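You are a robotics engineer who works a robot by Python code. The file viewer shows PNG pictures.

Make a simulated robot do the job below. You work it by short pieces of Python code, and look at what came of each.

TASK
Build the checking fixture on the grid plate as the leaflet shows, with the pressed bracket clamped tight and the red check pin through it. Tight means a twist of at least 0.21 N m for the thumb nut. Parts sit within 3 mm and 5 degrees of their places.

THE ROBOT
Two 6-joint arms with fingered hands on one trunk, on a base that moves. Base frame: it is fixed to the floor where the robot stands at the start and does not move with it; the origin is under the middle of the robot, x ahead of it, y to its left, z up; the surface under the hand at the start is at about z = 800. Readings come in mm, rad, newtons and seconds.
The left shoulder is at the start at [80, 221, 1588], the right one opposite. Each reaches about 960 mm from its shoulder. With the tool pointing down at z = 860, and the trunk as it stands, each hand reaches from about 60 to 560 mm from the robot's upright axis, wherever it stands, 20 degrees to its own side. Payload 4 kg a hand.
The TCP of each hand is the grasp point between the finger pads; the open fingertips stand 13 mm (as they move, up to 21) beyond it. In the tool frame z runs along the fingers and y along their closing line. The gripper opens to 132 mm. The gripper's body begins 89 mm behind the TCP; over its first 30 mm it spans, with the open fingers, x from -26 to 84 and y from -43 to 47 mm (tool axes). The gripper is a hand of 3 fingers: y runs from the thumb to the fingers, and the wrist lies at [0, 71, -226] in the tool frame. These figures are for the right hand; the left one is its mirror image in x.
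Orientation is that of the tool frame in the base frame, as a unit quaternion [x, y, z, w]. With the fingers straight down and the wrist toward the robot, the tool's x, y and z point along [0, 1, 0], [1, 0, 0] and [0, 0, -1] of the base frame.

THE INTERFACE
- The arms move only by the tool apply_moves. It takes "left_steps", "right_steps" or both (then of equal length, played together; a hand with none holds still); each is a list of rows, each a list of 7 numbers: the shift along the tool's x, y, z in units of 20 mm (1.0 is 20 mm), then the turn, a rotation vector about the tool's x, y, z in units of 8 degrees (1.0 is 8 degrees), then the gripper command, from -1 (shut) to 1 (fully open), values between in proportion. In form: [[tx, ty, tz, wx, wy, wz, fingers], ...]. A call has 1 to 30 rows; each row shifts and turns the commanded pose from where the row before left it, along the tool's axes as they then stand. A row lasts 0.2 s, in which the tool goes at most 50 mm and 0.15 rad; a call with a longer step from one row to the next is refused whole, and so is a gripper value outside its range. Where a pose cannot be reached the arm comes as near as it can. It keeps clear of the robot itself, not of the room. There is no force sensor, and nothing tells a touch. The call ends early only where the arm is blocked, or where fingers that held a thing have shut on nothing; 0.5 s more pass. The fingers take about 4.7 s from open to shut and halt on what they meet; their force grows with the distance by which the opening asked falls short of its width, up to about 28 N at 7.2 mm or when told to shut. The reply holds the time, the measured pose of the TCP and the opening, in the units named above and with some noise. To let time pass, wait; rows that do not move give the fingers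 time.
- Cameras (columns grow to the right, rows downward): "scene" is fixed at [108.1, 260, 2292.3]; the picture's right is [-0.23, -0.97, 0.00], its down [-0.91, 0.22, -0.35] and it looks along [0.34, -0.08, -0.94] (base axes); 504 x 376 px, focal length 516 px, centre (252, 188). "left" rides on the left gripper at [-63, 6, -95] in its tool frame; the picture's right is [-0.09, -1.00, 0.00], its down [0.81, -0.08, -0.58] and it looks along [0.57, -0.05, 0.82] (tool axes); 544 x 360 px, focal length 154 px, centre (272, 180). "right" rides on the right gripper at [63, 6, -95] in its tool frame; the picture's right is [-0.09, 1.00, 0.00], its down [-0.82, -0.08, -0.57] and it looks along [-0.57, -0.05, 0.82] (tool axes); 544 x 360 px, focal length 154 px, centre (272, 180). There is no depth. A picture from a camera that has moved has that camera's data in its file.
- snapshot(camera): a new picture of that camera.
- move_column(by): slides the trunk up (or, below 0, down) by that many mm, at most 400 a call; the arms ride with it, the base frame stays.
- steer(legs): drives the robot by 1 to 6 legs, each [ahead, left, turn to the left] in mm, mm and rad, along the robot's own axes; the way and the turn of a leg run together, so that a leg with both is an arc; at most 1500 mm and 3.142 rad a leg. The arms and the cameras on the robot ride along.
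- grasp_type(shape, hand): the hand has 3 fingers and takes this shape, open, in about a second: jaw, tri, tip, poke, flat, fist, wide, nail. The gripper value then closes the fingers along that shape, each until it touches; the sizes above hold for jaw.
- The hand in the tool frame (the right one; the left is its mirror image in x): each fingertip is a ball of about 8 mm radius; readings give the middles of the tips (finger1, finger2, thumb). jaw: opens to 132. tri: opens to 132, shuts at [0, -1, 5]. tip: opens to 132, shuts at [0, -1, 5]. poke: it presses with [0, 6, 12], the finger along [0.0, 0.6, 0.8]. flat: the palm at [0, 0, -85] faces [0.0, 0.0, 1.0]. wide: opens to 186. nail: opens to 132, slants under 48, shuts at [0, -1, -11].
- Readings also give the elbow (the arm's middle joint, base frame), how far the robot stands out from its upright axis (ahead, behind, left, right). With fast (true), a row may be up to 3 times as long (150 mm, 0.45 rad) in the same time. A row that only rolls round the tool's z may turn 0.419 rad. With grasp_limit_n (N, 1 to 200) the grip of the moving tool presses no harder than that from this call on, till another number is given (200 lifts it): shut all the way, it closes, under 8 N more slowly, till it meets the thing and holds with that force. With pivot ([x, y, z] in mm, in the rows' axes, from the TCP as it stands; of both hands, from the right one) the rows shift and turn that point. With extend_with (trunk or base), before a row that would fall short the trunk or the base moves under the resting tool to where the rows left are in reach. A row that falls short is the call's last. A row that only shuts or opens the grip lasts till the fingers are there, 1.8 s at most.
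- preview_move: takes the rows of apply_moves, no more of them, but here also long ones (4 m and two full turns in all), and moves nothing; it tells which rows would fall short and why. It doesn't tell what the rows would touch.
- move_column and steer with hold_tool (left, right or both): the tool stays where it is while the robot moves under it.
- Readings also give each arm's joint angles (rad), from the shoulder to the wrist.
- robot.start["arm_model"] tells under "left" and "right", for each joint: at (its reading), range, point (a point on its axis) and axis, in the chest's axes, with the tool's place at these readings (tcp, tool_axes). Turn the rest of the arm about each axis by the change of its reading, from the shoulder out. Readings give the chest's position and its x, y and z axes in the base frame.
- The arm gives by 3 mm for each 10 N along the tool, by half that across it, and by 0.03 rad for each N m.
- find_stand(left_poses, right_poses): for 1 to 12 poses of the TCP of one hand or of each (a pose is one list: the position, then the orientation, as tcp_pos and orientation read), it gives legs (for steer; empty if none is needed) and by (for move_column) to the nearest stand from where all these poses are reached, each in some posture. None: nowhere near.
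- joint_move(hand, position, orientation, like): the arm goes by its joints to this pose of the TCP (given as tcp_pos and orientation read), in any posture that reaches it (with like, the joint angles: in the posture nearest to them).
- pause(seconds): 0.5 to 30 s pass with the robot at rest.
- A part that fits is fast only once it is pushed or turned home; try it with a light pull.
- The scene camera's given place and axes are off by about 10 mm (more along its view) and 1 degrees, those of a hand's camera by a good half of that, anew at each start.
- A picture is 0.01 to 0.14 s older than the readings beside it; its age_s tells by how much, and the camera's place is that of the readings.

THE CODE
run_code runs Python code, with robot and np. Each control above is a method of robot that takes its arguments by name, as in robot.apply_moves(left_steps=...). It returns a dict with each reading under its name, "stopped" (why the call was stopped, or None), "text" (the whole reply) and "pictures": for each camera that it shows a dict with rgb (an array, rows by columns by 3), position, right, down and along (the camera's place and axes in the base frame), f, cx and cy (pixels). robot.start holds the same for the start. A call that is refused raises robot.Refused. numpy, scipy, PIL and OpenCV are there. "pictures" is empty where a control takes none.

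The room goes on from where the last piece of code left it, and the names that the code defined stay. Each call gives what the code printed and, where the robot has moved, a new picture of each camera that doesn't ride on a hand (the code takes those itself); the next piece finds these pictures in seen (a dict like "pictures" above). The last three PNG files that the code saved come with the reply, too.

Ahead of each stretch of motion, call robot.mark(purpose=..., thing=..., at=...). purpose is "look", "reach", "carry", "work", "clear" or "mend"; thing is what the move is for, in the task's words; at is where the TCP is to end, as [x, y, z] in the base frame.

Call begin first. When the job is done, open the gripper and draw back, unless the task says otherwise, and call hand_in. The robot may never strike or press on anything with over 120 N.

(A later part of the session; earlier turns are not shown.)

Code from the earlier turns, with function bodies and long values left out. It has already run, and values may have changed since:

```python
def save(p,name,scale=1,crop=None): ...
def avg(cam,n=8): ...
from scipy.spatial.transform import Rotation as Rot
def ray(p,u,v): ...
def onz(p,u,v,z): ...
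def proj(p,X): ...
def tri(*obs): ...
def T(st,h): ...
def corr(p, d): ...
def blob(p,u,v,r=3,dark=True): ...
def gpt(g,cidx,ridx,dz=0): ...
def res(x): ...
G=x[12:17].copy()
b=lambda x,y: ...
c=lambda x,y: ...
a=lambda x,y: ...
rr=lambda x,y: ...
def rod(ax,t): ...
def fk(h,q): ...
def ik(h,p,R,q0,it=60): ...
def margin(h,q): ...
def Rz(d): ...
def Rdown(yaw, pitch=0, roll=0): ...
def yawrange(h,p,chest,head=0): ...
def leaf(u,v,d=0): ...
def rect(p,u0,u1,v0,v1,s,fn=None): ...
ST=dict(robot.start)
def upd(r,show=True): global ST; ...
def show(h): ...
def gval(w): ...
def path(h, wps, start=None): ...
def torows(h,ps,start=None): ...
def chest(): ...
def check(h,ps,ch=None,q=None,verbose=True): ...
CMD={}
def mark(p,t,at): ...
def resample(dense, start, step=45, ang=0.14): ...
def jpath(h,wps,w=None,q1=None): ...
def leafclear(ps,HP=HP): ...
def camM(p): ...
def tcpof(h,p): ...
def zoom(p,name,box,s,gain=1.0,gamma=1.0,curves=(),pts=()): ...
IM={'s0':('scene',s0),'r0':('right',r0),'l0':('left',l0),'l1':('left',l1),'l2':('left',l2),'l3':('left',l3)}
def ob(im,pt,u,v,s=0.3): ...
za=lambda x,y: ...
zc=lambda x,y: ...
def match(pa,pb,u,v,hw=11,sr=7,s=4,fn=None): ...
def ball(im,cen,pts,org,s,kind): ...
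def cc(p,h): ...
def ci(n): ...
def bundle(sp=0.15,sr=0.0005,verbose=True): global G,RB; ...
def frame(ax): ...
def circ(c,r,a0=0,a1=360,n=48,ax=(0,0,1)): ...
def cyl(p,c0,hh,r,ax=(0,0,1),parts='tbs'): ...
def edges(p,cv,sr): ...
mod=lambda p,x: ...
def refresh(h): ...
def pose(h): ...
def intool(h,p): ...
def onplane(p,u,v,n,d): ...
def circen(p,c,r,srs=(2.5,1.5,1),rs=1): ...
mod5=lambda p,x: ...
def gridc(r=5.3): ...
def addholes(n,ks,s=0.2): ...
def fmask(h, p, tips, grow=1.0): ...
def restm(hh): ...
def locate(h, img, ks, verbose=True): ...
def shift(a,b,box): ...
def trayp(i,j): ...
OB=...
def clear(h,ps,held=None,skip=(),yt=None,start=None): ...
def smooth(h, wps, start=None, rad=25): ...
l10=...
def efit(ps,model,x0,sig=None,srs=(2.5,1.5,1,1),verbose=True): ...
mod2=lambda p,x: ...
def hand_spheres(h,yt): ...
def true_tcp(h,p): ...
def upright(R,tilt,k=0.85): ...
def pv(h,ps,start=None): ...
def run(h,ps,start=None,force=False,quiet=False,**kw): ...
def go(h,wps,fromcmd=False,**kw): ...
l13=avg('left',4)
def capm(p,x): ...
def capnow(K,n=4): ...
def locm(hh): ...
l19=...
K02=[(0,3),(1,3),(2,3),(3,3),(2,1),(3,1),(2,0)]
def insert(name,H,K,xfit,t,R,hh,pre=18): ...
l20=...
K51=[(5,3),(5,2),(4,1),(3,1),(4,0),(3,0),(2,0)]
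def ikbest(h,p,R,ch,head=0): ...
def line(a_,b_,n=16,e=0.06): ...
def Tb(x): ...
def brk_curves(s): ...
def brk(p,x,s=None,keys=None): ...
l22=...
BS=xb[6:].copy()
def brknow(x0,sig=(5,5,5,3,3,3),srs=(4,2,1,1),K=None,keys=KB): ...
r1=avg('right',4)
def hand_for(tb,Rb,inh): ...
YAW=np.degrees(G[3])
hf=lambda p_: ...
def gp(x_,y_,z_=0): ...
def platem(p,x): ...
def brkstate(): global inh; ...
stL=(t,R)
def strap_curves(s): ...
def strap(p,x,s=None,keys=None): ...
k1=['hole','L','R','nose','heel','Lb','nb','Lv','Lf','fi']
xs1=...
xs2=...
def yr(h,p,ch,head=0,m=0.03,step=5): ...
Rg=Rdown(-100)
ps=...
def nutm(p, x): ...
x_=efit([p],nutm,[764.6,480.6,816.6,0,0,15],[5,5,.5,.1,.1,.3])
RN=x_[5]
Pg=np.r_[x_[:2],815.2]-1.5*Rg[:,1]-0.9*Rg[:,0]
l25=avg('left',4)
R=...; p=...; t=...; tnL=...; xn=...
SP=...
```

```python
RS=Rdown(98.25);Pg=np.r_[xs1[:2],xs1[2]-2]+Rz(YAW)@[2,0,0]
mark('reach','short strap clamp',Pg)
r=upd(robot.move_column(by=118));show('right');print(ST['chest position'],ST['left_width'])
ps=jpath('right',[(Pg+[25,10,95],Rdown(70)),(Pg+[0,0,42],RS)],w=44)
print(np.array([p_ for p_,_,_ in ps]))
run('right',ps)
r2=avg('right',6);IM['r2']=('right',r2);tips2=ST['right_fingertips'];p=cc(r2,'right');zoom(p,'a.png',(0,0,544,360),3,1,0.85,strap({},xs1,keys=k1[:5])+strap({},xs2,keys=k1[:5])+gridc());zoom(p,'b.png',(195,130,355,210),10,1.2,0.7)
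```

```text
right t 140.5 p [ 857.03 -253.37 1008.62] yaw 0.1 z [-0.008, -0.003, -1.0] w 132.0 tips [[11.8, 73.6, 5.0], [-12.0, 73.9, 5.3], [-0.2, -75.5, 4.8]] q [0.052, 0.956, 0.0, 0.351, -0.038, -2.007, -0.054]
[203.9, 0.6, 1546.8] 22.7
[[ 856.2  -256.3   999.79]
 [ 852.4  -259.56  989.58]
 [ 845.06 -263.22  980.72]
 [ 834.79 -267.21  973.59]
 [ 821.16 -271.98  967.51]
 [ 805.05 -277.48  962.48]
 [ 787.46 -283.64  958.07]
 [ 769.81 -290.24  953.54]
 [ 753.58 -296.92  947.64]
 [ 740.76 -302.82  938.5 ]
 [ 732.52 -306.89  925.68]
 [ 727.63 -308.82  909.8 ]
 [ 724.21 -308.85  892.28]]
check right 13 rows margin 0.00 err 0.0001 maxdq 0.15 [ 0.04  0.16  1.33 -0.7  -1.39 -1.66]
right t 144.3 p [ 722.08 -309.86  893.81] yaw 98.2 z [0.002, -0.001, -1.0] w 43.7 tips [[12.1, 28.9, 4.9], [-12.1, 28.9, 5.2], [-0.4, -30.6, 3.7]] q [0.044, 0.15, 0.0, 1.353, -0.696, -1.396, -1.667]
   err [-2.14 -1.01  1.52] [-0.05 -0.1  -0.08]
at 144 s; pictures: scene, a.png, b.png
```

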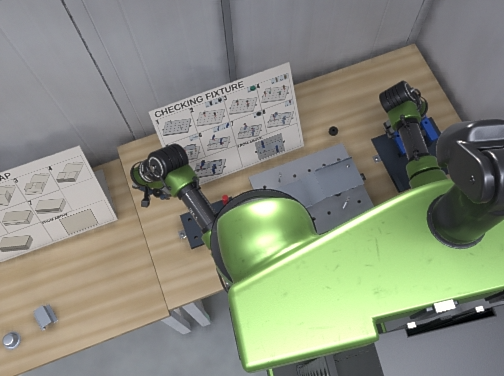

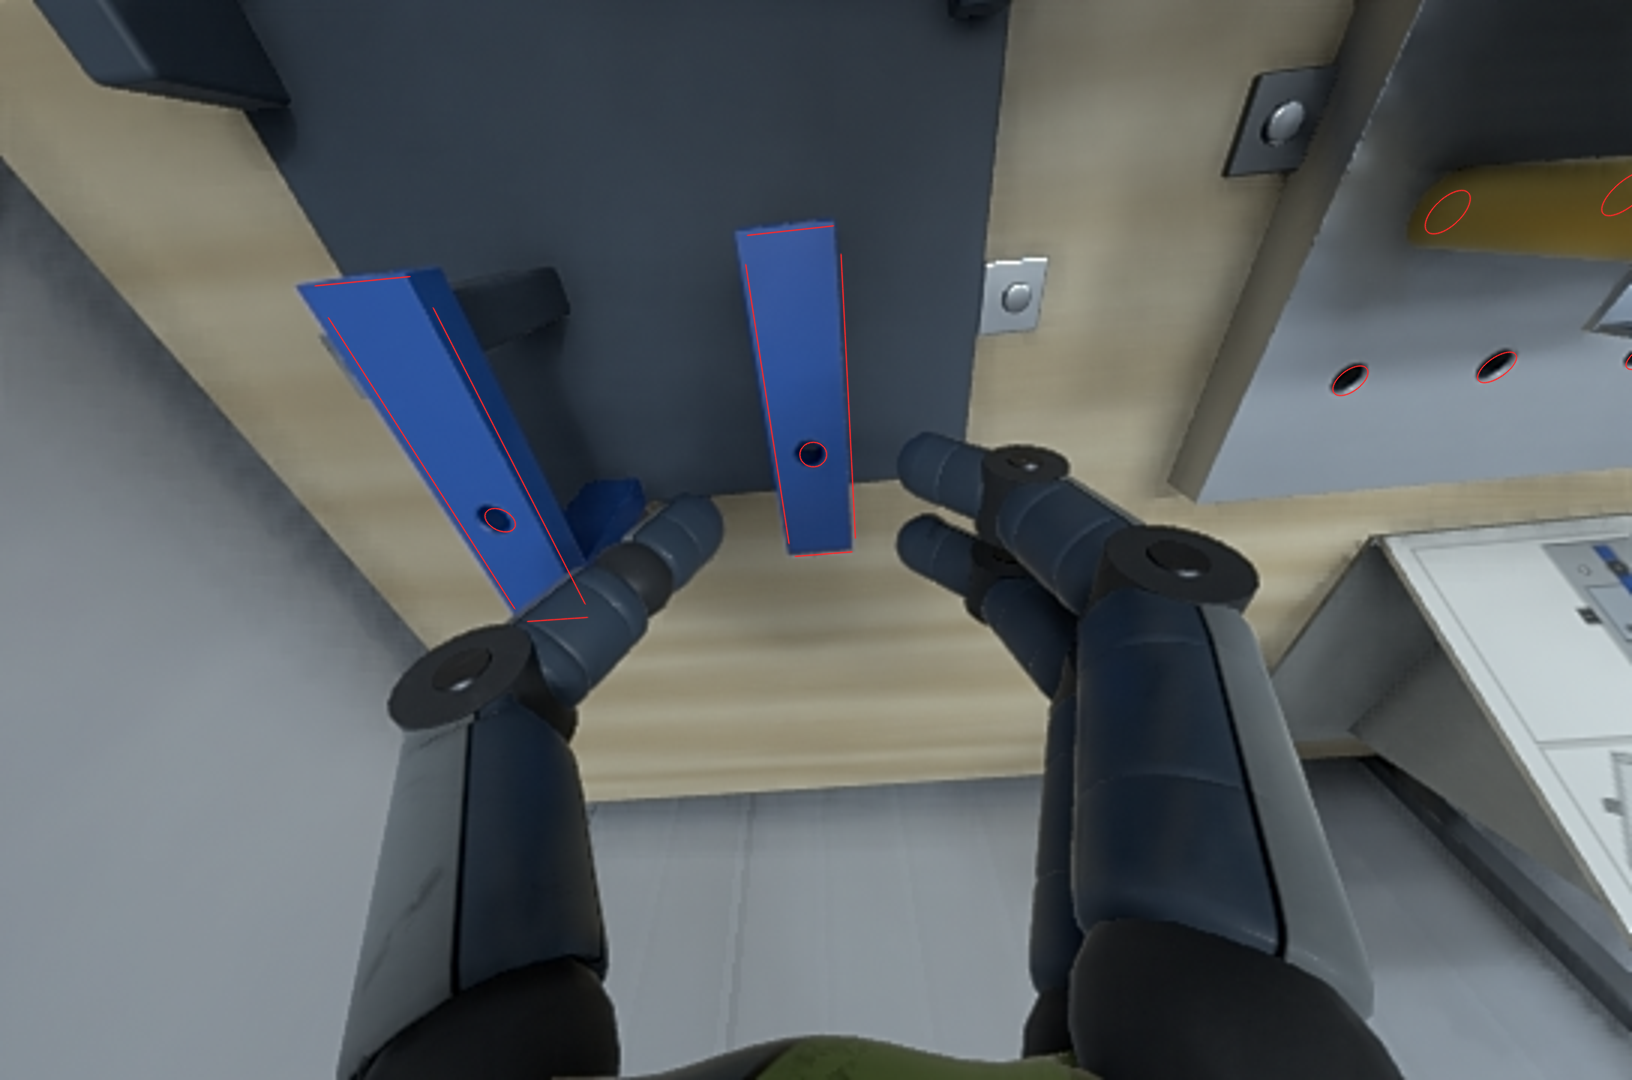

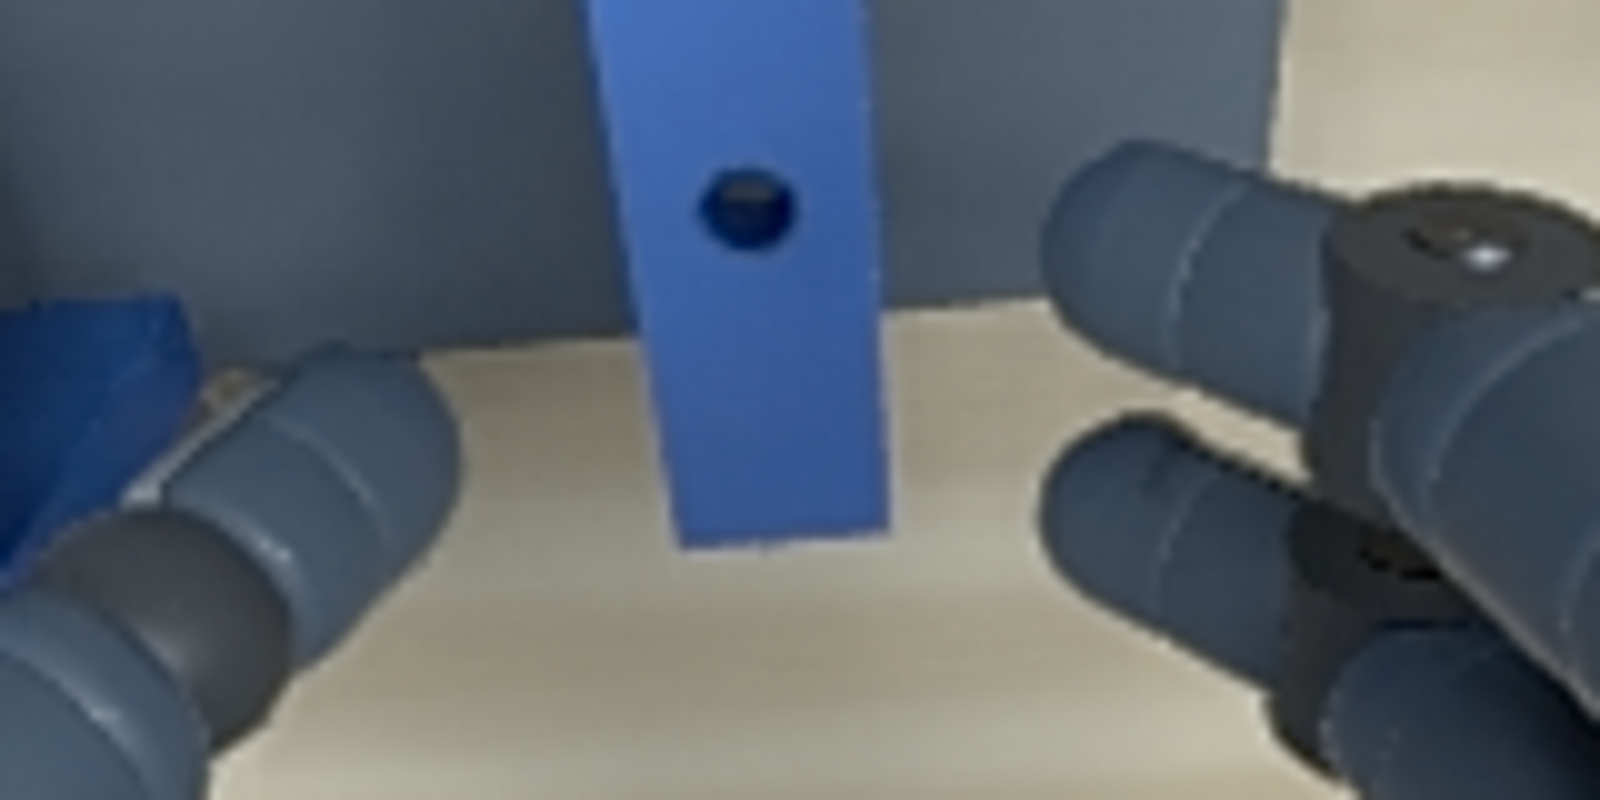

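```python
IM['r1']=('right',r1);IM['l22']=('left',l22)
ball('r2',tips2[0],[(1140,141),(1085,163),(1050,205),(1041,260),(1060,320),(1100,352)],(195,130),10,0)
ball('r2',tips2[1],[(1140,413),(1090,428),(1050,468),(1038,515),(1055,565),(1090,597)],(195,130),10,0)
ball('r2',tips2[2],[(420,368),(450,410),(461,455),(450,505),(420,550)],(195,130),10,1)
for k,v in {('g',5,0):(1349,378),('g',4,0):(1495,365),'tab':(1284,121),'tab2':(1017,297),'st1':(809.5,453),'st2':(493,520),'pc2':(1197,502),'pc2b':(1169,484),'n1L':(834,224),'n1R':(736,232),'h1L':(852,549.5),'h1R':(788.5,554),'n2R':(297,285),'n2L':(412,272),'tabc':(1223,177)}.items(): ob('r2',k,v[0]/3,v[1]/3,0.35)
for k,v in {'tab':(60,216),'tab2':(354,403),'st2':(577,788),'trayc':(540,392),'pc2b':(384,33),'tabc':(142,242)}.items(): ob('r1',k,v[0]/3,v[1]/3,0.45)
for k,v in {'st1':(1263,420),'n1L':(1090,364),'n1R':(1048,437),'h1L':(1432,397),'h1R':(1352,462),'trayc':(1500,112),'n2R':(966,642),'n2L':(984,615)}.items(): ob('l22',k,v[0]/3,v[1]/3,0.35)
for k,v in {'trayc':(1012,127),'n1R':(688,584),'h1R':(1080,491),'h1L':(1077,401),'n2R':(762,897)}.items(): ob('r0',k,190+v[0]/8,80+v[1]/8,0.4)
Gold=G.copy();bundle(sp=0.6,sr=0.0013);YAW=np.degrees(G[3])
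SS1=np.array([60,40,12,12,4.4,47.5,13.5]);SS2=np.array([60,40,12,12,4.4,71.8,13.5])
xs1=efit([dict(ci('r2'),keys=['hole','L','R','heel']),dict(ci('l22'),keys=k1)],lambda p,x:strap(p,x,SS1),xs1[:6],[3,3,3,1,.1,.1],srs=(2,1,1))
xs2=efit([dict(ci('r2'),keys=['hole','L','R','nose','Lb']),dict(ci('l22'),keys=['nose','heel','nb','Lv','Lf','fi'])],lambda p,x:strap(p,x,SS2),xs2[:6],[3,3,3,1,.1,.1],srs=(2,1,1))
print(true_tcp('right',ci('r2'))[0],pose('right')[0])
```

```text
s0 42 rms 0.24 [] 
r0 18 rms 0.17 [] [-0.01 -0.04 -0.03 -0.72  0.21 -0.17]
l3 27 rms 0.13 [] [-0.03  0.01 -0.04  0.05 -0.57  0.37]
l2 26 rms 0.03 [] [-0.03 -0.01  0.01 -0.17  0.28 -0.6 ]
l1 14 rms 0.03 [] [ 0.01 -0.01  0.01  0.1  -0.25  0.42]
l4 19 rms 0.26 [] [ 0.05 -0.01 -0.06  0.55  0.19  0.49]
l6 19 rms 0.15 [] [-0.03  0.03  0.03  0.43  0.09  0.06]
l12 18 rms 0.16 [] [ 0.02  0.02  0.03 -1.2   0.37 -0.64]
r2 15 rms 0.15 [] [-0.01  0.02  0.02  0.41  0.09  0.39]
r1 6 rms 0.15 [] [ 0.    0.03  0.01  0.28 -0.11  0.13]
l22 8 rms 0.28 [] [-0.01 -0.02  0.01 -0.03  0.15  0.01]
scene [ 0.12 -1.62 -0.08] [  1.5   -6.26 -19.91] sd [0.2  0.19 0.07] [5.33 5.53 1.58]
left [-0.55  0.03  0.27] [-0.69 -1.83 -9.08] sd [0.07 0.06 0.06] [0.29 0.27 0.47]
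right [-0.75  0.85  0.28] [-0.65 -0.93  0.65] sd [0.15 0.11 0.09] [0.39 0.4  0.54]
G [606.83  -2.88 820.38] 8.241822027909821 [0.36 0.35 0.49] balls [7.58 8.49] cost 72.50499444994068
fit [ 722.47 -309.87  851.72    8.19   -0.22    0.14] sd [0.08 0.03 0.08 0.06 0.08 0.06] n 225 med 0.14
fit [ 735.44 -399.19  875.77    8.29   -0.13    0.15] sd [0.07 0.09 0.1  0.09 0.09 0.07] n 143 med 0.12
[ 722.37 -309.39  893.56] [ 722.08 -309.86  893.81]
at 144 s; pictures: none, as the robot has not moved
```

```python
Pg=np.r_[xs1[:2],xs1[2]-2.3]+Rz(YAW)@[2,0.3,0]
CMD['right']=true_tcp('right',ci('r2'))
r=go('right',[(Pg+[0,0,12],RS,44,16),(Pg,RS,44,6)],fromcmd=True)
def strapnow(x0,SS,sig=(4,4,2,3,3,2),keys=('hole','L','R','nose','heel'),srs=(3,1.5,1),n=4):
    im_=avg('right',n);p=cc(im_,'right');t,R=tcpof('right',im_);p['keys']=list(keys);p['mask']=fmask('right',im_,ST['right_fingertips'])
    if isinstance(x0,tuple):
        tb=t+R@x0[0];Rb=R@x0[1];e=Rot.from_matrix(Rb).as_euler('xyz',degrees=True);x0=np.r_[tb,e[2],e[0],e[1]]
    xx=efit([p],lambda p,x:strap(p,x,SS),x0,sig,srs=srs);tb,Rb=Tb(xx)
    return p,t,R,xx,(R.T@(tb-t),R.T@Rb)
p,t,R,xx,inh=strapnow(xs1,SS1,(3,3,2,1,.2,.2),('hole','L','R','heel'));print(inh[0])
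if abs(inh[0][1])<2 and abs(inh[0][2]+2.3)<1.3:
    r=go('right',[(None,None,0)],fromcmd=True,grasp_limit_n=15)
    p,t,R,xx,inh=strapnow(xx,SS1);print(inh[0])
zoom(p,'a.png',(190,40,370,250),5.5,1.2,0.75,strap(p,xx,SS1))
```

```text
check right 5 rows margin 0.64 err 0.0000 maxdq 0.06 [ 0.04  0.2   1.15 -0.72 -1.28 -1.57]
right t 146.1 p [ 723.37 -308.03  848.67] yaw 98.1 z [0.003, -0.001, -1.0] w 43.7 tips [[12.1, 28.9, 4.9], [-12.1, 28.9, 5.2], [-0.4, -30.6, 3.7]] q [0.042, 0.188, 0.0, 1.169, -0.719, -1.288, -1.569]
   err [-1.04  1.25 -0.76] [-0.04 -0.15 -0.15]
fit [ 721.29 -309.21  851.38    8.22   -0.18    0.1 ] sd [0.16 0.04 0.19 0.07 0.2  0.13] n 86 med 0.13
[ 2.22 -0.88 -2.72]
check right 1 rows margin 0.72 err 0.0000 maxdq 0.02 [ 0.04  0.2   1.15 -0.72 -1.28 -1.57]
right t 147.7 p [ 723.13 -308.18  848.34] yaw 98.1 z [0.002, -0.0, -1.0] w 20.7 tips [[12.5, 17.4, 4.9], [-12.0, 18.7, 3.8], [-0.2, -18.3, 2.9]] q [0.044, 0.188, 0.0, 1.169, -0.719, -1.288, -1.571]
   err [-1.28  1.1  -1.08] [-0.01 -0.13 -0.15]
fit [ 721.36 -307.67  851.32    8.3    -2.17   -0.29] sd [0.05 0.04 0.11 0.07 0.83 0.18] n 88 med 0.12
[ 1.67  0.75 -2.98]
at 148 s; pictures: scene, a.png
```

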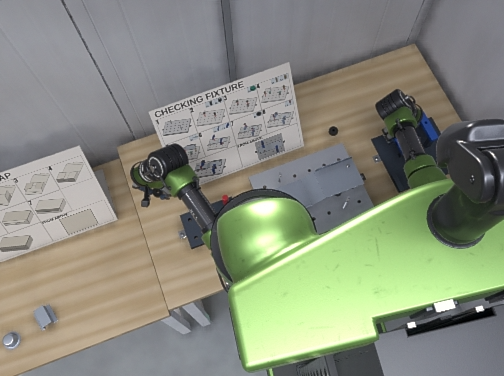

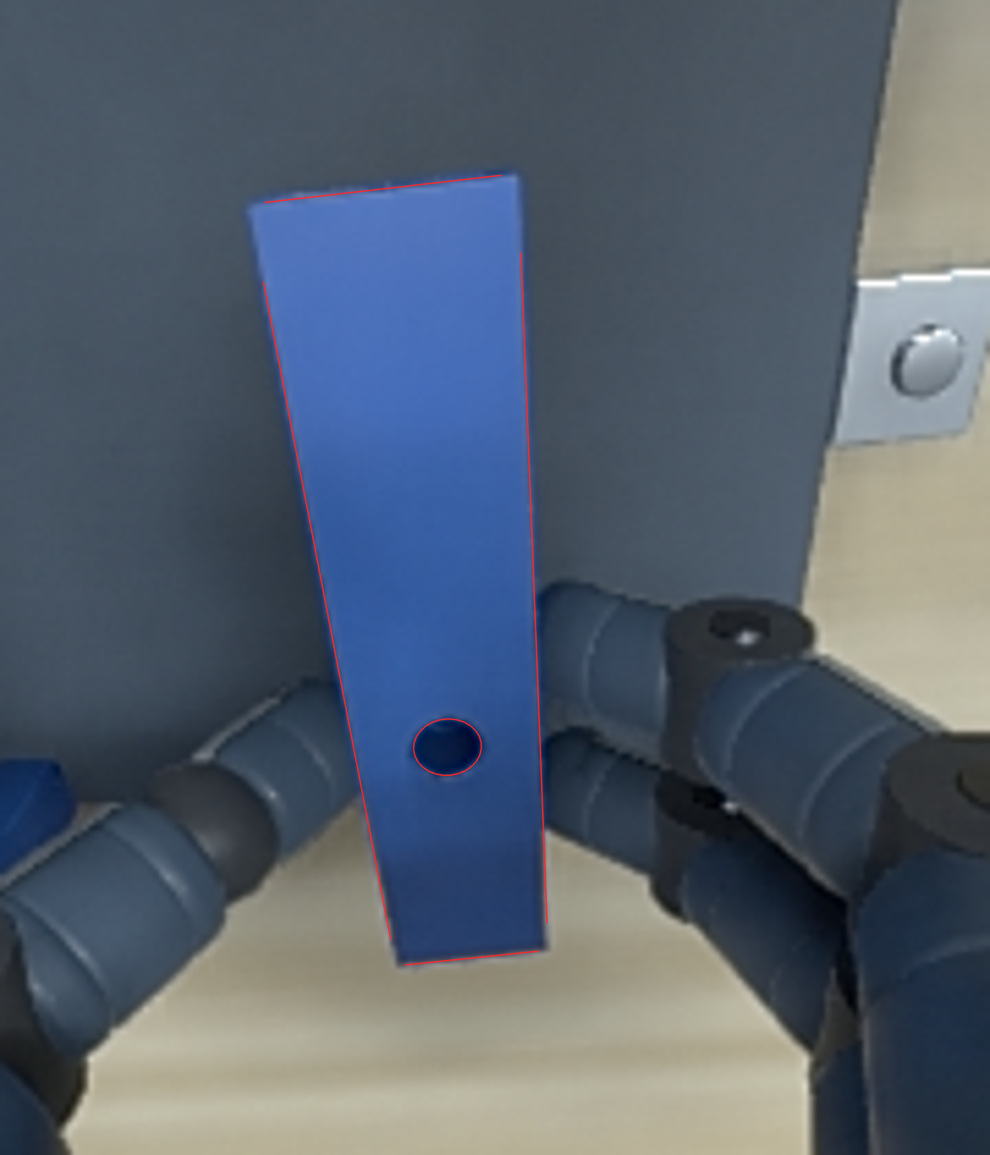

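```python
ZP=G[2]+0.6
inh1=inh;hf=lambda p_,yw=0:hand_for(p_,Rz(YAW+yw),inh)
S1=np.r_[gpt(G,1,0)[:2],ZP+47.5]
def strap_held(SS):
    P=[[x_,y_,z_] for x_ in np.linspace(-58,38,17) for y_ in (-10,0,10) for z_ in (-2,-10)]+[[x_,y_,z_] for x_ in (28.5,38) for y_ in (-10,0,10) for z_ in np.linspace(-15,-SS[5]+2,10)]
    return np.c_[inh[0]+np.array(P)@inh[1].T,np.full(len(P),3.)]
for i,y_ in enumerate(np.linspace(-22,-145,16)): OB['fl%d'%i]=(*gp(45,y_)[:2],880,896,2)
ps=smooth('right',[(t+[0,0,20],R,0,9),(*hf([715,-290,922]),0,25),(*hf(S1+[8,-45,56]),0,40),(*hf(S1+[0,0,52]),0,22),(*hf(S1+[0,0,40]),0,10)])
if clear('right',ps,strap_held(SS1),yt=18)>5:
    mark('carry','short strap clamp',hf(S1)[0]);run('right',ps)
    p,t,R,xx,inh=strapnow(inh,SS1,n=8);print(inh[0]-inh1[0],np.degrees(Rot.from_matrix(inh[1]@inh1[1].T).as_rotvec()),xx[:3]-S1)
    XB=np.r_[gp(0,0.5,36.6),YAW,0,0]
    zoom(p,'a.png',(0,0,544,360),3,1.1,0.8,strap(p,xx,SS1)+gridc()+brk({},XB,BS)+cyl(p,gpt(G,1,0),66.5,4))
    l27=cc(avg('left',6),'left');zoom(l27,'b.png',(0,140,200,300),7,1.2,0.8,strap({},xx,SS1))
```

```text
clear {'locT': 15.2, 'stud1': 5.5, 'fl0': 15.0, 'fl1': 15.0, 'fl2': 14.9, 'fl3': 14.8, 'fl4': 14.9, 'fl5': 14.9, 'fl6': 14.7, 'fl7': 14.6, 'fl8': 14.5, 'fl9': 14.4, 'fl10': 14.4, 'fl11': 14.5, 'fl12': 14.4, 'fl13': 14.3, 'fl14': 14.2, 'fl15': 14.1}
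check right 16 rows margin 0.17 err 0.0000 maxdq 0.09 [-0.76  0.46  0.94 -0.54 -1.79 -0.97]
right t 151.5 p [672.17  81.01 909.28] yaw 98.1 z [-0.008, 0.037, -0.999] w 20.7 tips [[12.5, 17.4, 4.9], [-12.0, 18.7, 3.8], [0.5, -17.8, 4.2]] q [-0.756, 0.436, 0.0, 0.995, -0.541, -1.813, -0.984]
   err [ 0.13 -0.69  3.82] [ 0.05 -0.02  0.06]
fit [670.29  80.99 912.66   8.4    0.78   0.38] sd [0.04 0.04 0.11 0.07 0.85 0.19] n 86 med 0.15
[ 0.2  -0.38 -0.38] [-0.73  0.41 -0.08] [-0.01 -1.11 44.18]
at 152 s; pictures: scene, a.png, b.png
```

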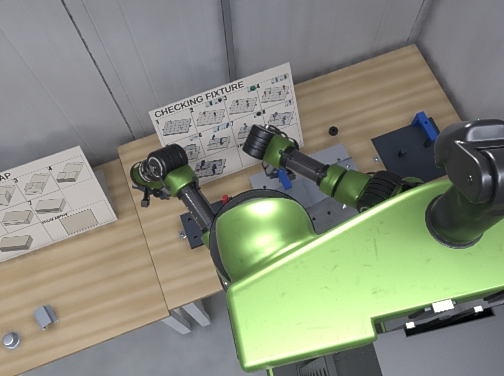

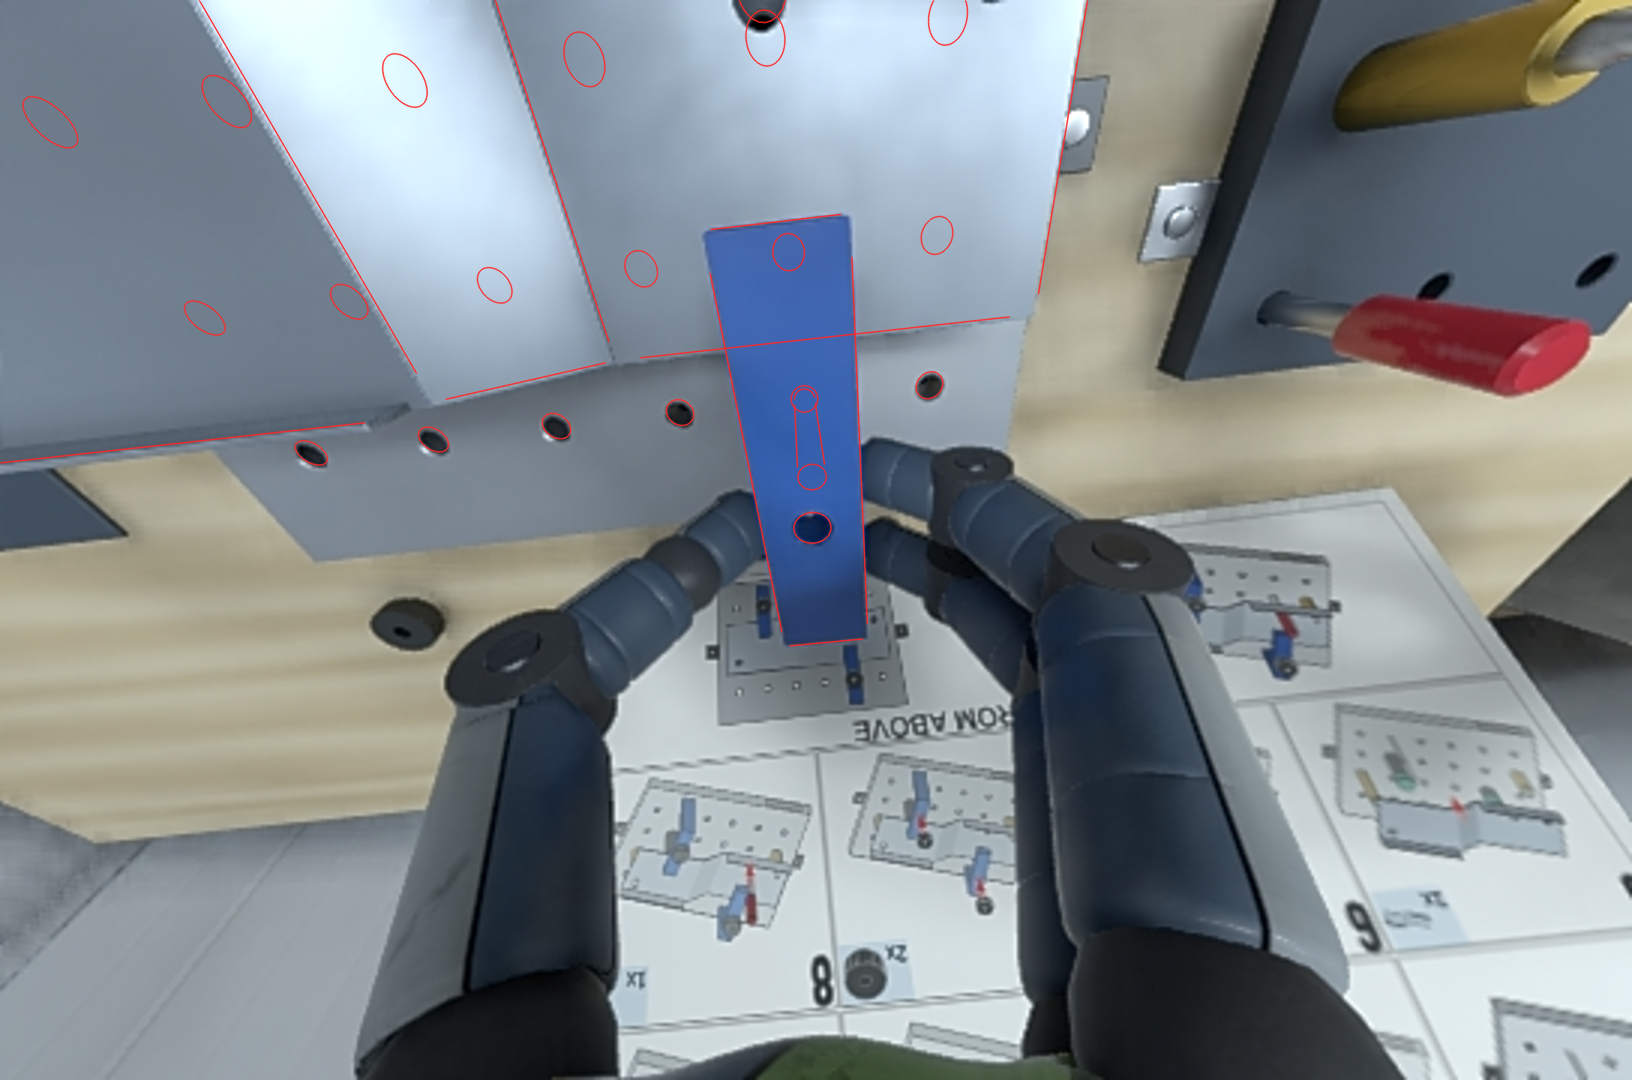

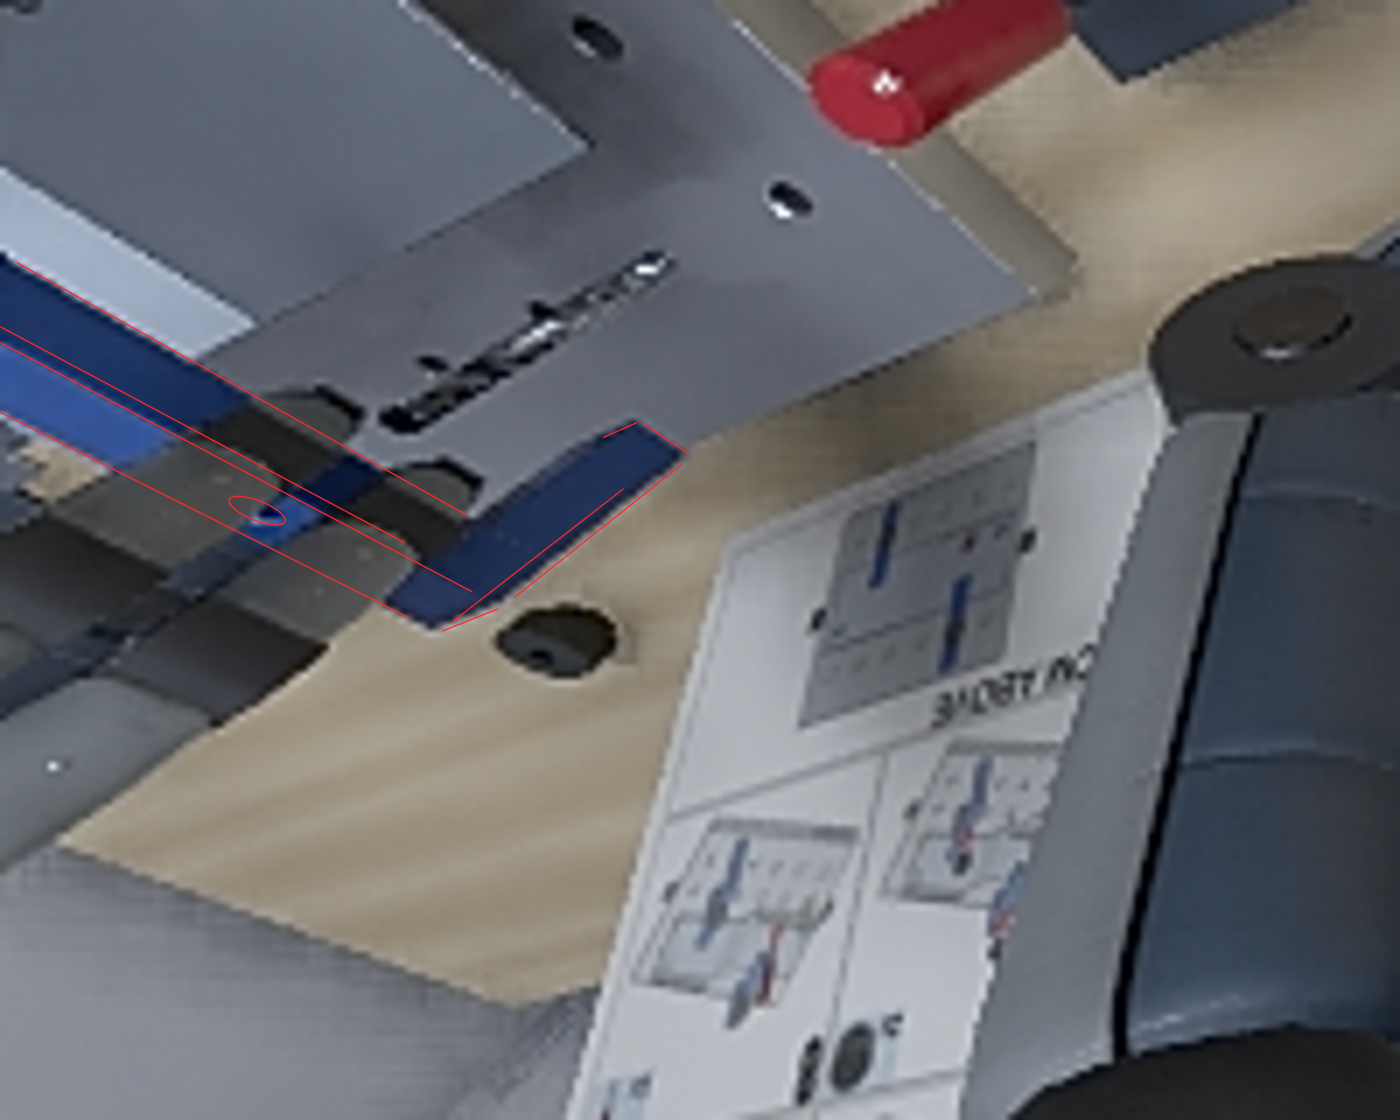

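```python
r3=avg('right',6);IM['r3']=('right',r3);KR0=[(0,0),(2,0),(3,0),(4,0),(5,0)]
addholes('r3',KR0);ob('r3','nutR',402/3,632/3,.4);ob('r3','pc2',316/3,561/3,.4)
IM['l19']=('left',l19);addholes('l19',K02);IM['l20']=('left',l20);addholes('l20',K51)
ob('l19','tscrewR',919/2.5,332/2.5,.4);ob('l6','tscrewR',1244/3,127/3,.5);ob('r3','tscrewR',1181/3,221/3,.4);ob('l19','tabL',795/2.5,344/2.5,.4);ob('l6','tabL',1026/3,160/3,.5);ob('r3','tabL',1076/3,127/3,.6)
bundle(sp=0.6,sr=0.0013,verbose=False);YAW=np.degrees(G[3]);ZP=G[2]+0.6
def studm(p,x): return cyl(p,[x[0],x[1],ZP],x[2]-1,x[3],parts='s')+cyl(p,[x[0],x[1],ZP+x[2]-25],24,x[3],parts='s')+[circ([x[0],x[1],ZP+x[2]-.5],x[3]-.3,*(np.degrees(np.arctan2(*(np.r_[x[:2]]-p['position'][:2])[::-1]))+np.array([-70,70])),10)]
for k,hh,ims in (((1,0),66.5,['l12','l19','l3']),((4,3),90.5,['l12','l19','l6'])):
    x_=efit([ci(n) for n in ims],studm,[*gpt(G,*k)[:2],hh,4],[2,2,3,.3],srs=(1.5,1,1));print(k,x_[:2]-gpt(G,*k)[:2])
def hole_shift(p,ks):
    return efit([dict(p,mask=None)],lambda p,x:[circ(gpt(G,*k)+x[:3],x[3],n=28) for k in ks],[0,0,0,5.25],[1,1,.7,.3],srs=(2,1,1),verbose=False)[:3]
S1=np.r_[gpt(G,1,0)[:2],ZP+47.5]
def strapstate(S,SS,ks,yw=0):
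    global inh
    p,t,R,xx,inh=strapnow(inh,SS,n=6);sh=hole_shift(p,ks);tb,Rb=Tb(xx)
    e=tb-sh-S;eb=tb+Rb@[0,0,-12]-sh-S;print('  shift',-sh,'top',e,'bottom',eb[:2],'act-cmd',t-sh-CMD['right'][0]);return p,t-sh,R,xx,e,eb
p,t,R,xx,e,eb=strapstate(S1,SS1,KR0[:4])
```

```text
scene [ 0.13 -1.64 -0.09] [  2.1   -6.12 -19.84] sd [0.2  0.19 0.07] [5.29 5.48 1.56]
left [-0.54  0.07  0.27] [-0.78 -1.81 -9.08] sd [0.06 0.05 0.06] [0.27 0.26 0.45]
right [-0.73  0.82  0.33] [-0.59 -0.94  0.78] sd [0.14 0.09 0.07] [0.34 0.38 0.51]
G [607.11  -2.91 820.45] 8.258647078267437 [0.31 0.28 0.45] balls [7.59 8.51] cost 95.61583709359812
fit [670.64  81.65  66.61   3.4 ] sd [0.06 0.05 0.07 0.03] n 109 med 0.22
(1, 0) [ 0.09 -0.44]
fit [543.85 -88.07  89.95   3.59] sd [0.03 0.1  0.09 0.03] n 122 med 0.23
(4, 3) [ 0.19 -0.16]
fit [670.32  81.01 912.53   8.35   0.89   0.42] sd [0.04 0.04 0.11 0.07 0.85 0.19] n 86 med 0.15
  shift [-0.59 -0.12 -0.36] top [-0.83 -1.2  43.62] bottom [-0.95 -1.03] act-cmd [-0.46 -0.81  3.46]
at 152 s; pictures: none, as the robot has not moved
```

```python
S1=S1+[.1,-.25,0]
mark('work','short strap clamp',hand_for(S1,Rz(YAW),inh)[0])
CMD['right']=(t,R)
t1,R1=hand_for(S1,Rz(YAW)@Rot.from_euler('x',.4,degrees=True).as_matrix(),inh)
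go('right',[(t1+[0,0,37],R1,0,4),(t1+[0,0,34],R1,0,3)],fromcmd=True,quiet=True)
p,t,R,xx,e,eb=strapstate(S1,SS1,KR0[:4])
if np.hypot(*eb[:2])>0.55:
    go('right',[(CMD['right'][0]-[eb[0],eb[1],e[2]-32.7],R1,0,3)],fromcmd=True,quiet=True)
    p,t,R,xx,e,eb=strapstate(S1,SS1,KR0[:4])
if np.hypot(*eb[:2])<0.9:
    go('right',[(CMD['right'][0]-[eb[0]*.7,eb[1]*.7,e[2]-26.5],R1,0,2.5)],fromcmd=True,quiet=True)
    p,t,R,xx,e,eb=strapstate(S1,SS1,KR0[:4])
zoom(p,'a.png',(190,40,370,250),4.5,1.2,0.75,strap(p,xx,SS1))
```

```text
fit [670.49  82.33 900.6    8.37   0.91  -0.12] sd [0.04 0.04 0.1  0.07 0.82 0.18] n 87 med 0.13
  shift [ 0.67 -0.48  1.52] top [ 0.51  0.01 33.57] bottom [0.5  0.21] act-cmd [ 0.51  0.05 -0.43]
fit [670.71  82.23 894.09   8.27   0.96   0.07] sd [0.04 0.04 0.1  0.07 0.84 0.18] n 87 med 0.12
  shift [0.01 0.17 0.71] top [ 0.06  0.57 26.25] bottom [0.02 0.76] act-cmd [ 0.43  0.78 -0.73]
at 154 s; pictures: scene, a.png
```

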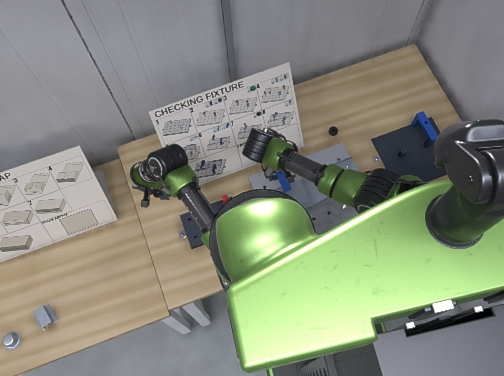

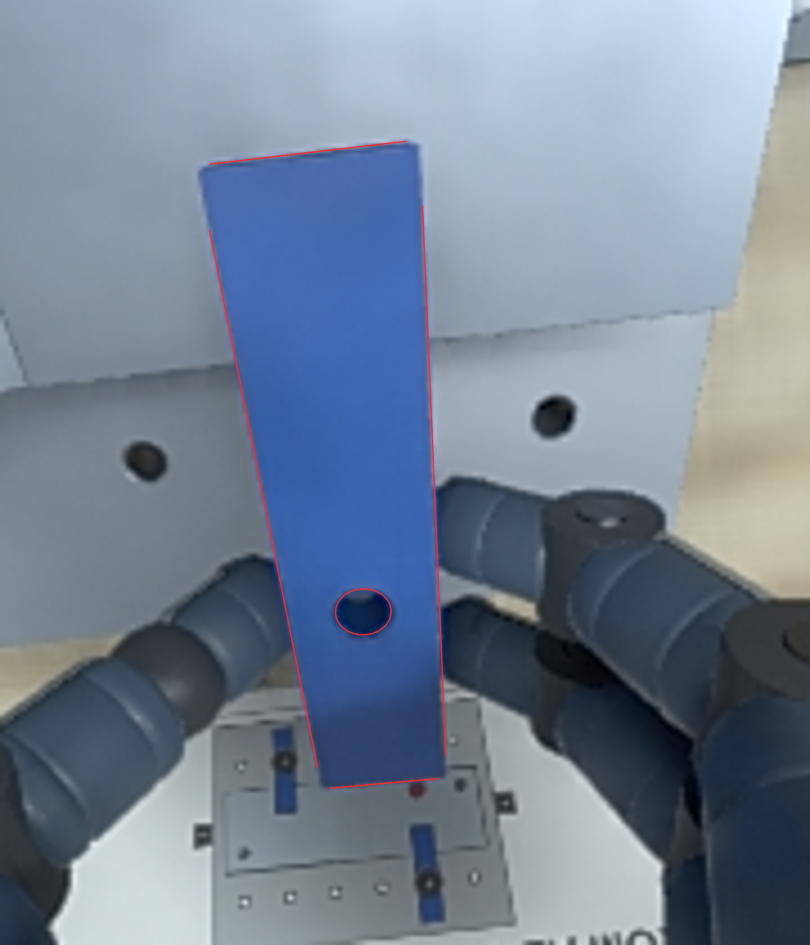

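```python
c_=CMD['right'][0]-[0,0.4,e[2]]
go('right',[(c_+[0,0,4],R1,0,4.5),(c_+[0,0,-1.5],R1,0,2.8)],fromcmd=True,quiet=True)
p,t,R,xx,e,eb=strapstate(S1,SS1,KR0[:3])
if e[2]<2:
    mark('clear','short strap clamp',c_+[0,0,60])
    go('right',[(None,None,44)],fromcmd=True,quiet=True)
    p,t,R,xx,e,eb=strapstate(S1,SS1,KR0[:3]);print(ST['right_width'])
zoom(p,'a.png',(0,0,544,360),2.5,1.1,0.8,strap(p,xx,SS1))
```

```text
fit [670.08  83.48 868.64   8.41  -0.11   0.18] sd [0.04 0.04 0.12 0.07 0.88 0.2 ] n 84 med 0.16
  shift [ 0.74 -1.07  0.18] top [0.17 0.58 0.27] bottom [0.13 0.55] act-cmd [0.62 1.15 0.63]
fit [670.26  82.92 867.6    8.54  -0.26  -0.03] sd [0.04 0.04 0.11 0.07 0.86 0.19] n 95 med 0.19
  shift [ 0.51 -0.64  1.24] top [0.11 0.45 0.29] bottom [0.13 0.4 ] act-cmd [ 0.88  0.27 -0.  ]
43.4
at 157 s; pictures: scene, a.png
```

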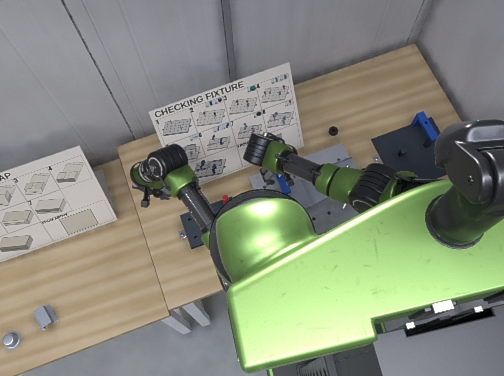

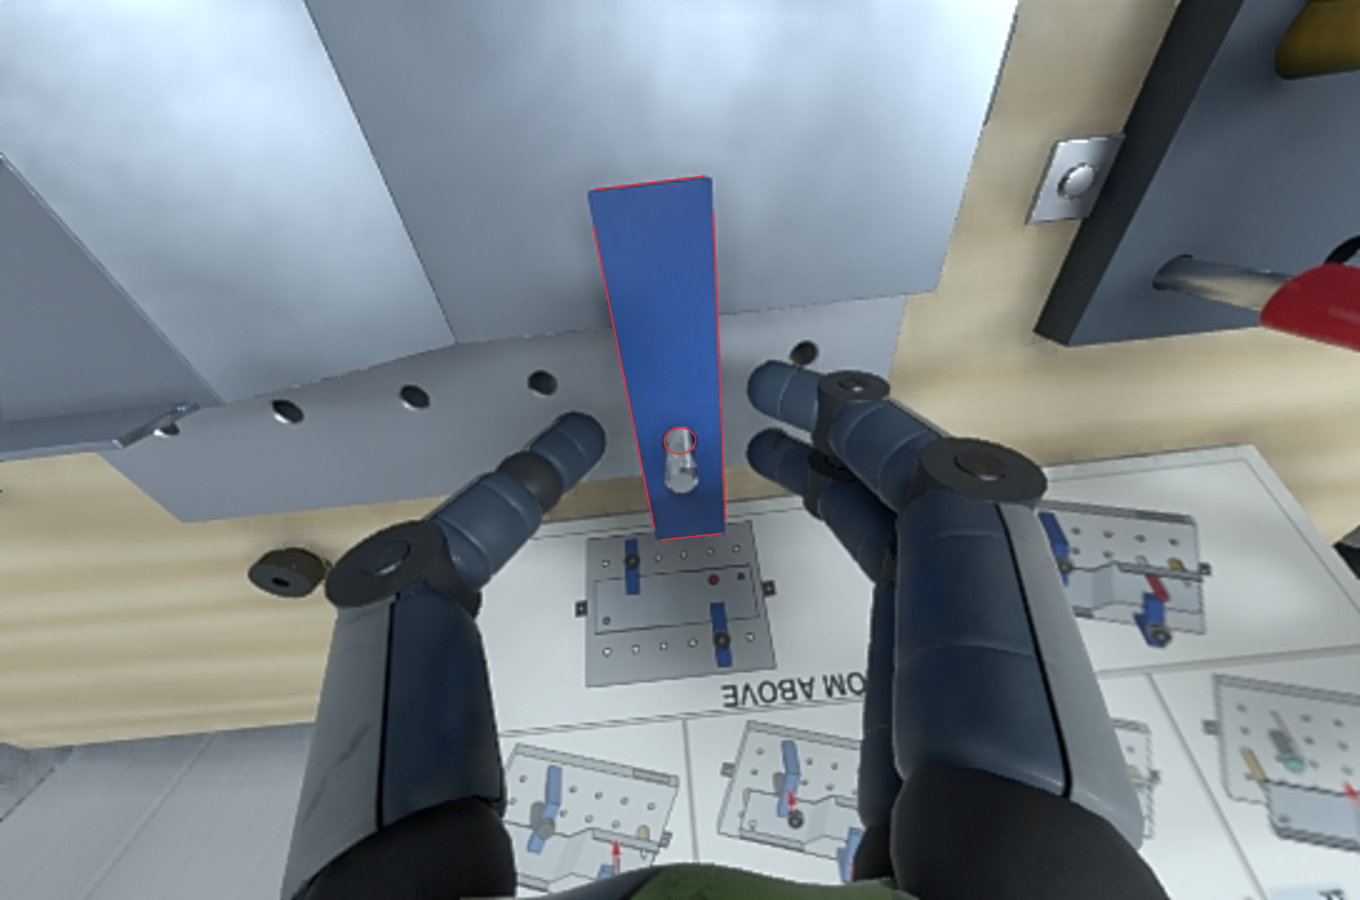

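```python
Pg=np.r_[xs2[:2],xs2[2]-2.3]+Rz(YAW)@[5,0,0]
st=(t,R)
ps=smooth('right',[(t+[0,0,45],RS,44,20),([690,0,922],RS,44,40),(Pg+[-3,40,52],RS,44,46),(Pg+[0,0,42],RS,44,25),(Pg+[0,0,26],RS,44,14)],st)
if clear('right',ps,start=st)>5:
    mark('reach','tall strap clamp',Pg);run('right',ps,st)
    p,t,R,xx,inh=strapnow(xs2,SS2,(3,3,2,1,.2,.2),('hole','L','R','heel','nose'))
    Pg=np.r_[xx[:2],xx[2]-2.1]+Rz(YAW)@[5,0,0]
    go('right',[(Pg,RS,44,9)])
    p,t,R,xx,inh=strapnow(xx,SS2,(3,3,2,1,2,2));print(inh[0])
    if abs(inh[0][1])<2 and abs(inh[0][2]+2.3)<1.4:
        r=go('right',[(None,None,0)],fromcmd=True,grasp_limit_n=15)
        p,t,R,xx,inh=strapnow(xx,SS2);print(inh[0])
zoom(p,'a.png',(190,40,370,250),4.5,1.2,0.75,strap(p,xx,SS2))
```

```text
clear {'stud1': 7.3, 'fl0': 23.3, 'fl1': 23.3, 'fl2': 23.0, 'fl3': 23.0, 'fl4': 23.3, 'fl5': 23.1, 'fl6': 22.9, 'fl7': 23.0, 'fl8': 23.3, 'fl9': 23.0, 'fl10': 22.9, 'fl11': 23.0, 'fl12': 23.2, 'fl13': 22.9, 'fl14': 22.8, 'fl15': 23.0}
check right 15 rows margin 0.18 err 0.0000 maxdq 0.15 [ 0.23  0.25  1.23 -0.68 -1.27 -1.81]
right t 160.2 p [ 742.45 -399.44  900.86] yaw 98.5 z [-0.0, -0.003, -1.0] w 43.6 tips [[11.8, 30.2, 4.1], [-12.0, 29.9, 5.9], [-0.9, -31.2, 4.3]] q [0.236, 0.241, 0.0, 1.255, -0.675, -1.269, -1.824]
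   err [ 2.06 -0.97  1.39] [-0.15  0.03  0.28]
fit [ 735.77 -399.28  875.03    8.23   -0.15   -0.02] sd [0.05 0.04 0.14 0.08 0.2  0.16] n 96 med 0.14
check right 4 rows margin 0.76 err 0.0000 maxdq 0.05 [ 0.23  0.27  1.12 -0.7  -1.2  -1.75]
right t 161.3 p [ 739.24 -397.91  871.91] yaw 98.1 z [-0.003, -0.002, -1.0] w 43.6 tips [[11.8, 30.2, 4.1], [-12.0, 29.9, 5.9], [-0.9, -31.2, 4.3]] q [0.236, 0.255, 0.0, 1.15, -0.698, -1.204, -1.754]
   err [-1.48  0.65 -1.01] [-0.09  0.17 -0.15]
fit [ 735.4  -398.22  874.57    8.38    0.06   -0.14] sd [0.04 0.04 0.1  0.07 0.79 0.18] n 96 med 0.14
[ 3.85  0.23 -2.65]
check right 1 rows margin 0.81 err 0.0000 maxdq 0.03 [ 0.23  0.27  1.12 -0.7  -1.2  -1.75]
right t 163.0 p [ 738.11 -398.3   871.15] yaw 98.1 z [-0.002, -0.003, -1.0] w 22.0 tips [[12.1, 16.8, 4.6], [-11.2, 17.6, 5.3], [0.5, -19.0, 3.2]] q [0.236, 0.255, 0.0, 1.148, -0.698, -1.203, -1.754]
   err [-2.61  0.26 -1.77] [-0.16  0.12 -0.13]
fit [ 734.47 -399.4   875.17    8.38   -0.88   -0.29] sd [0.04 0.04 0.1  0.07 0.81 0.18] n 88 med 0.16
[ 3.77 -0.58 -4.01]
at 163 s; pictures: scene, a.png
```

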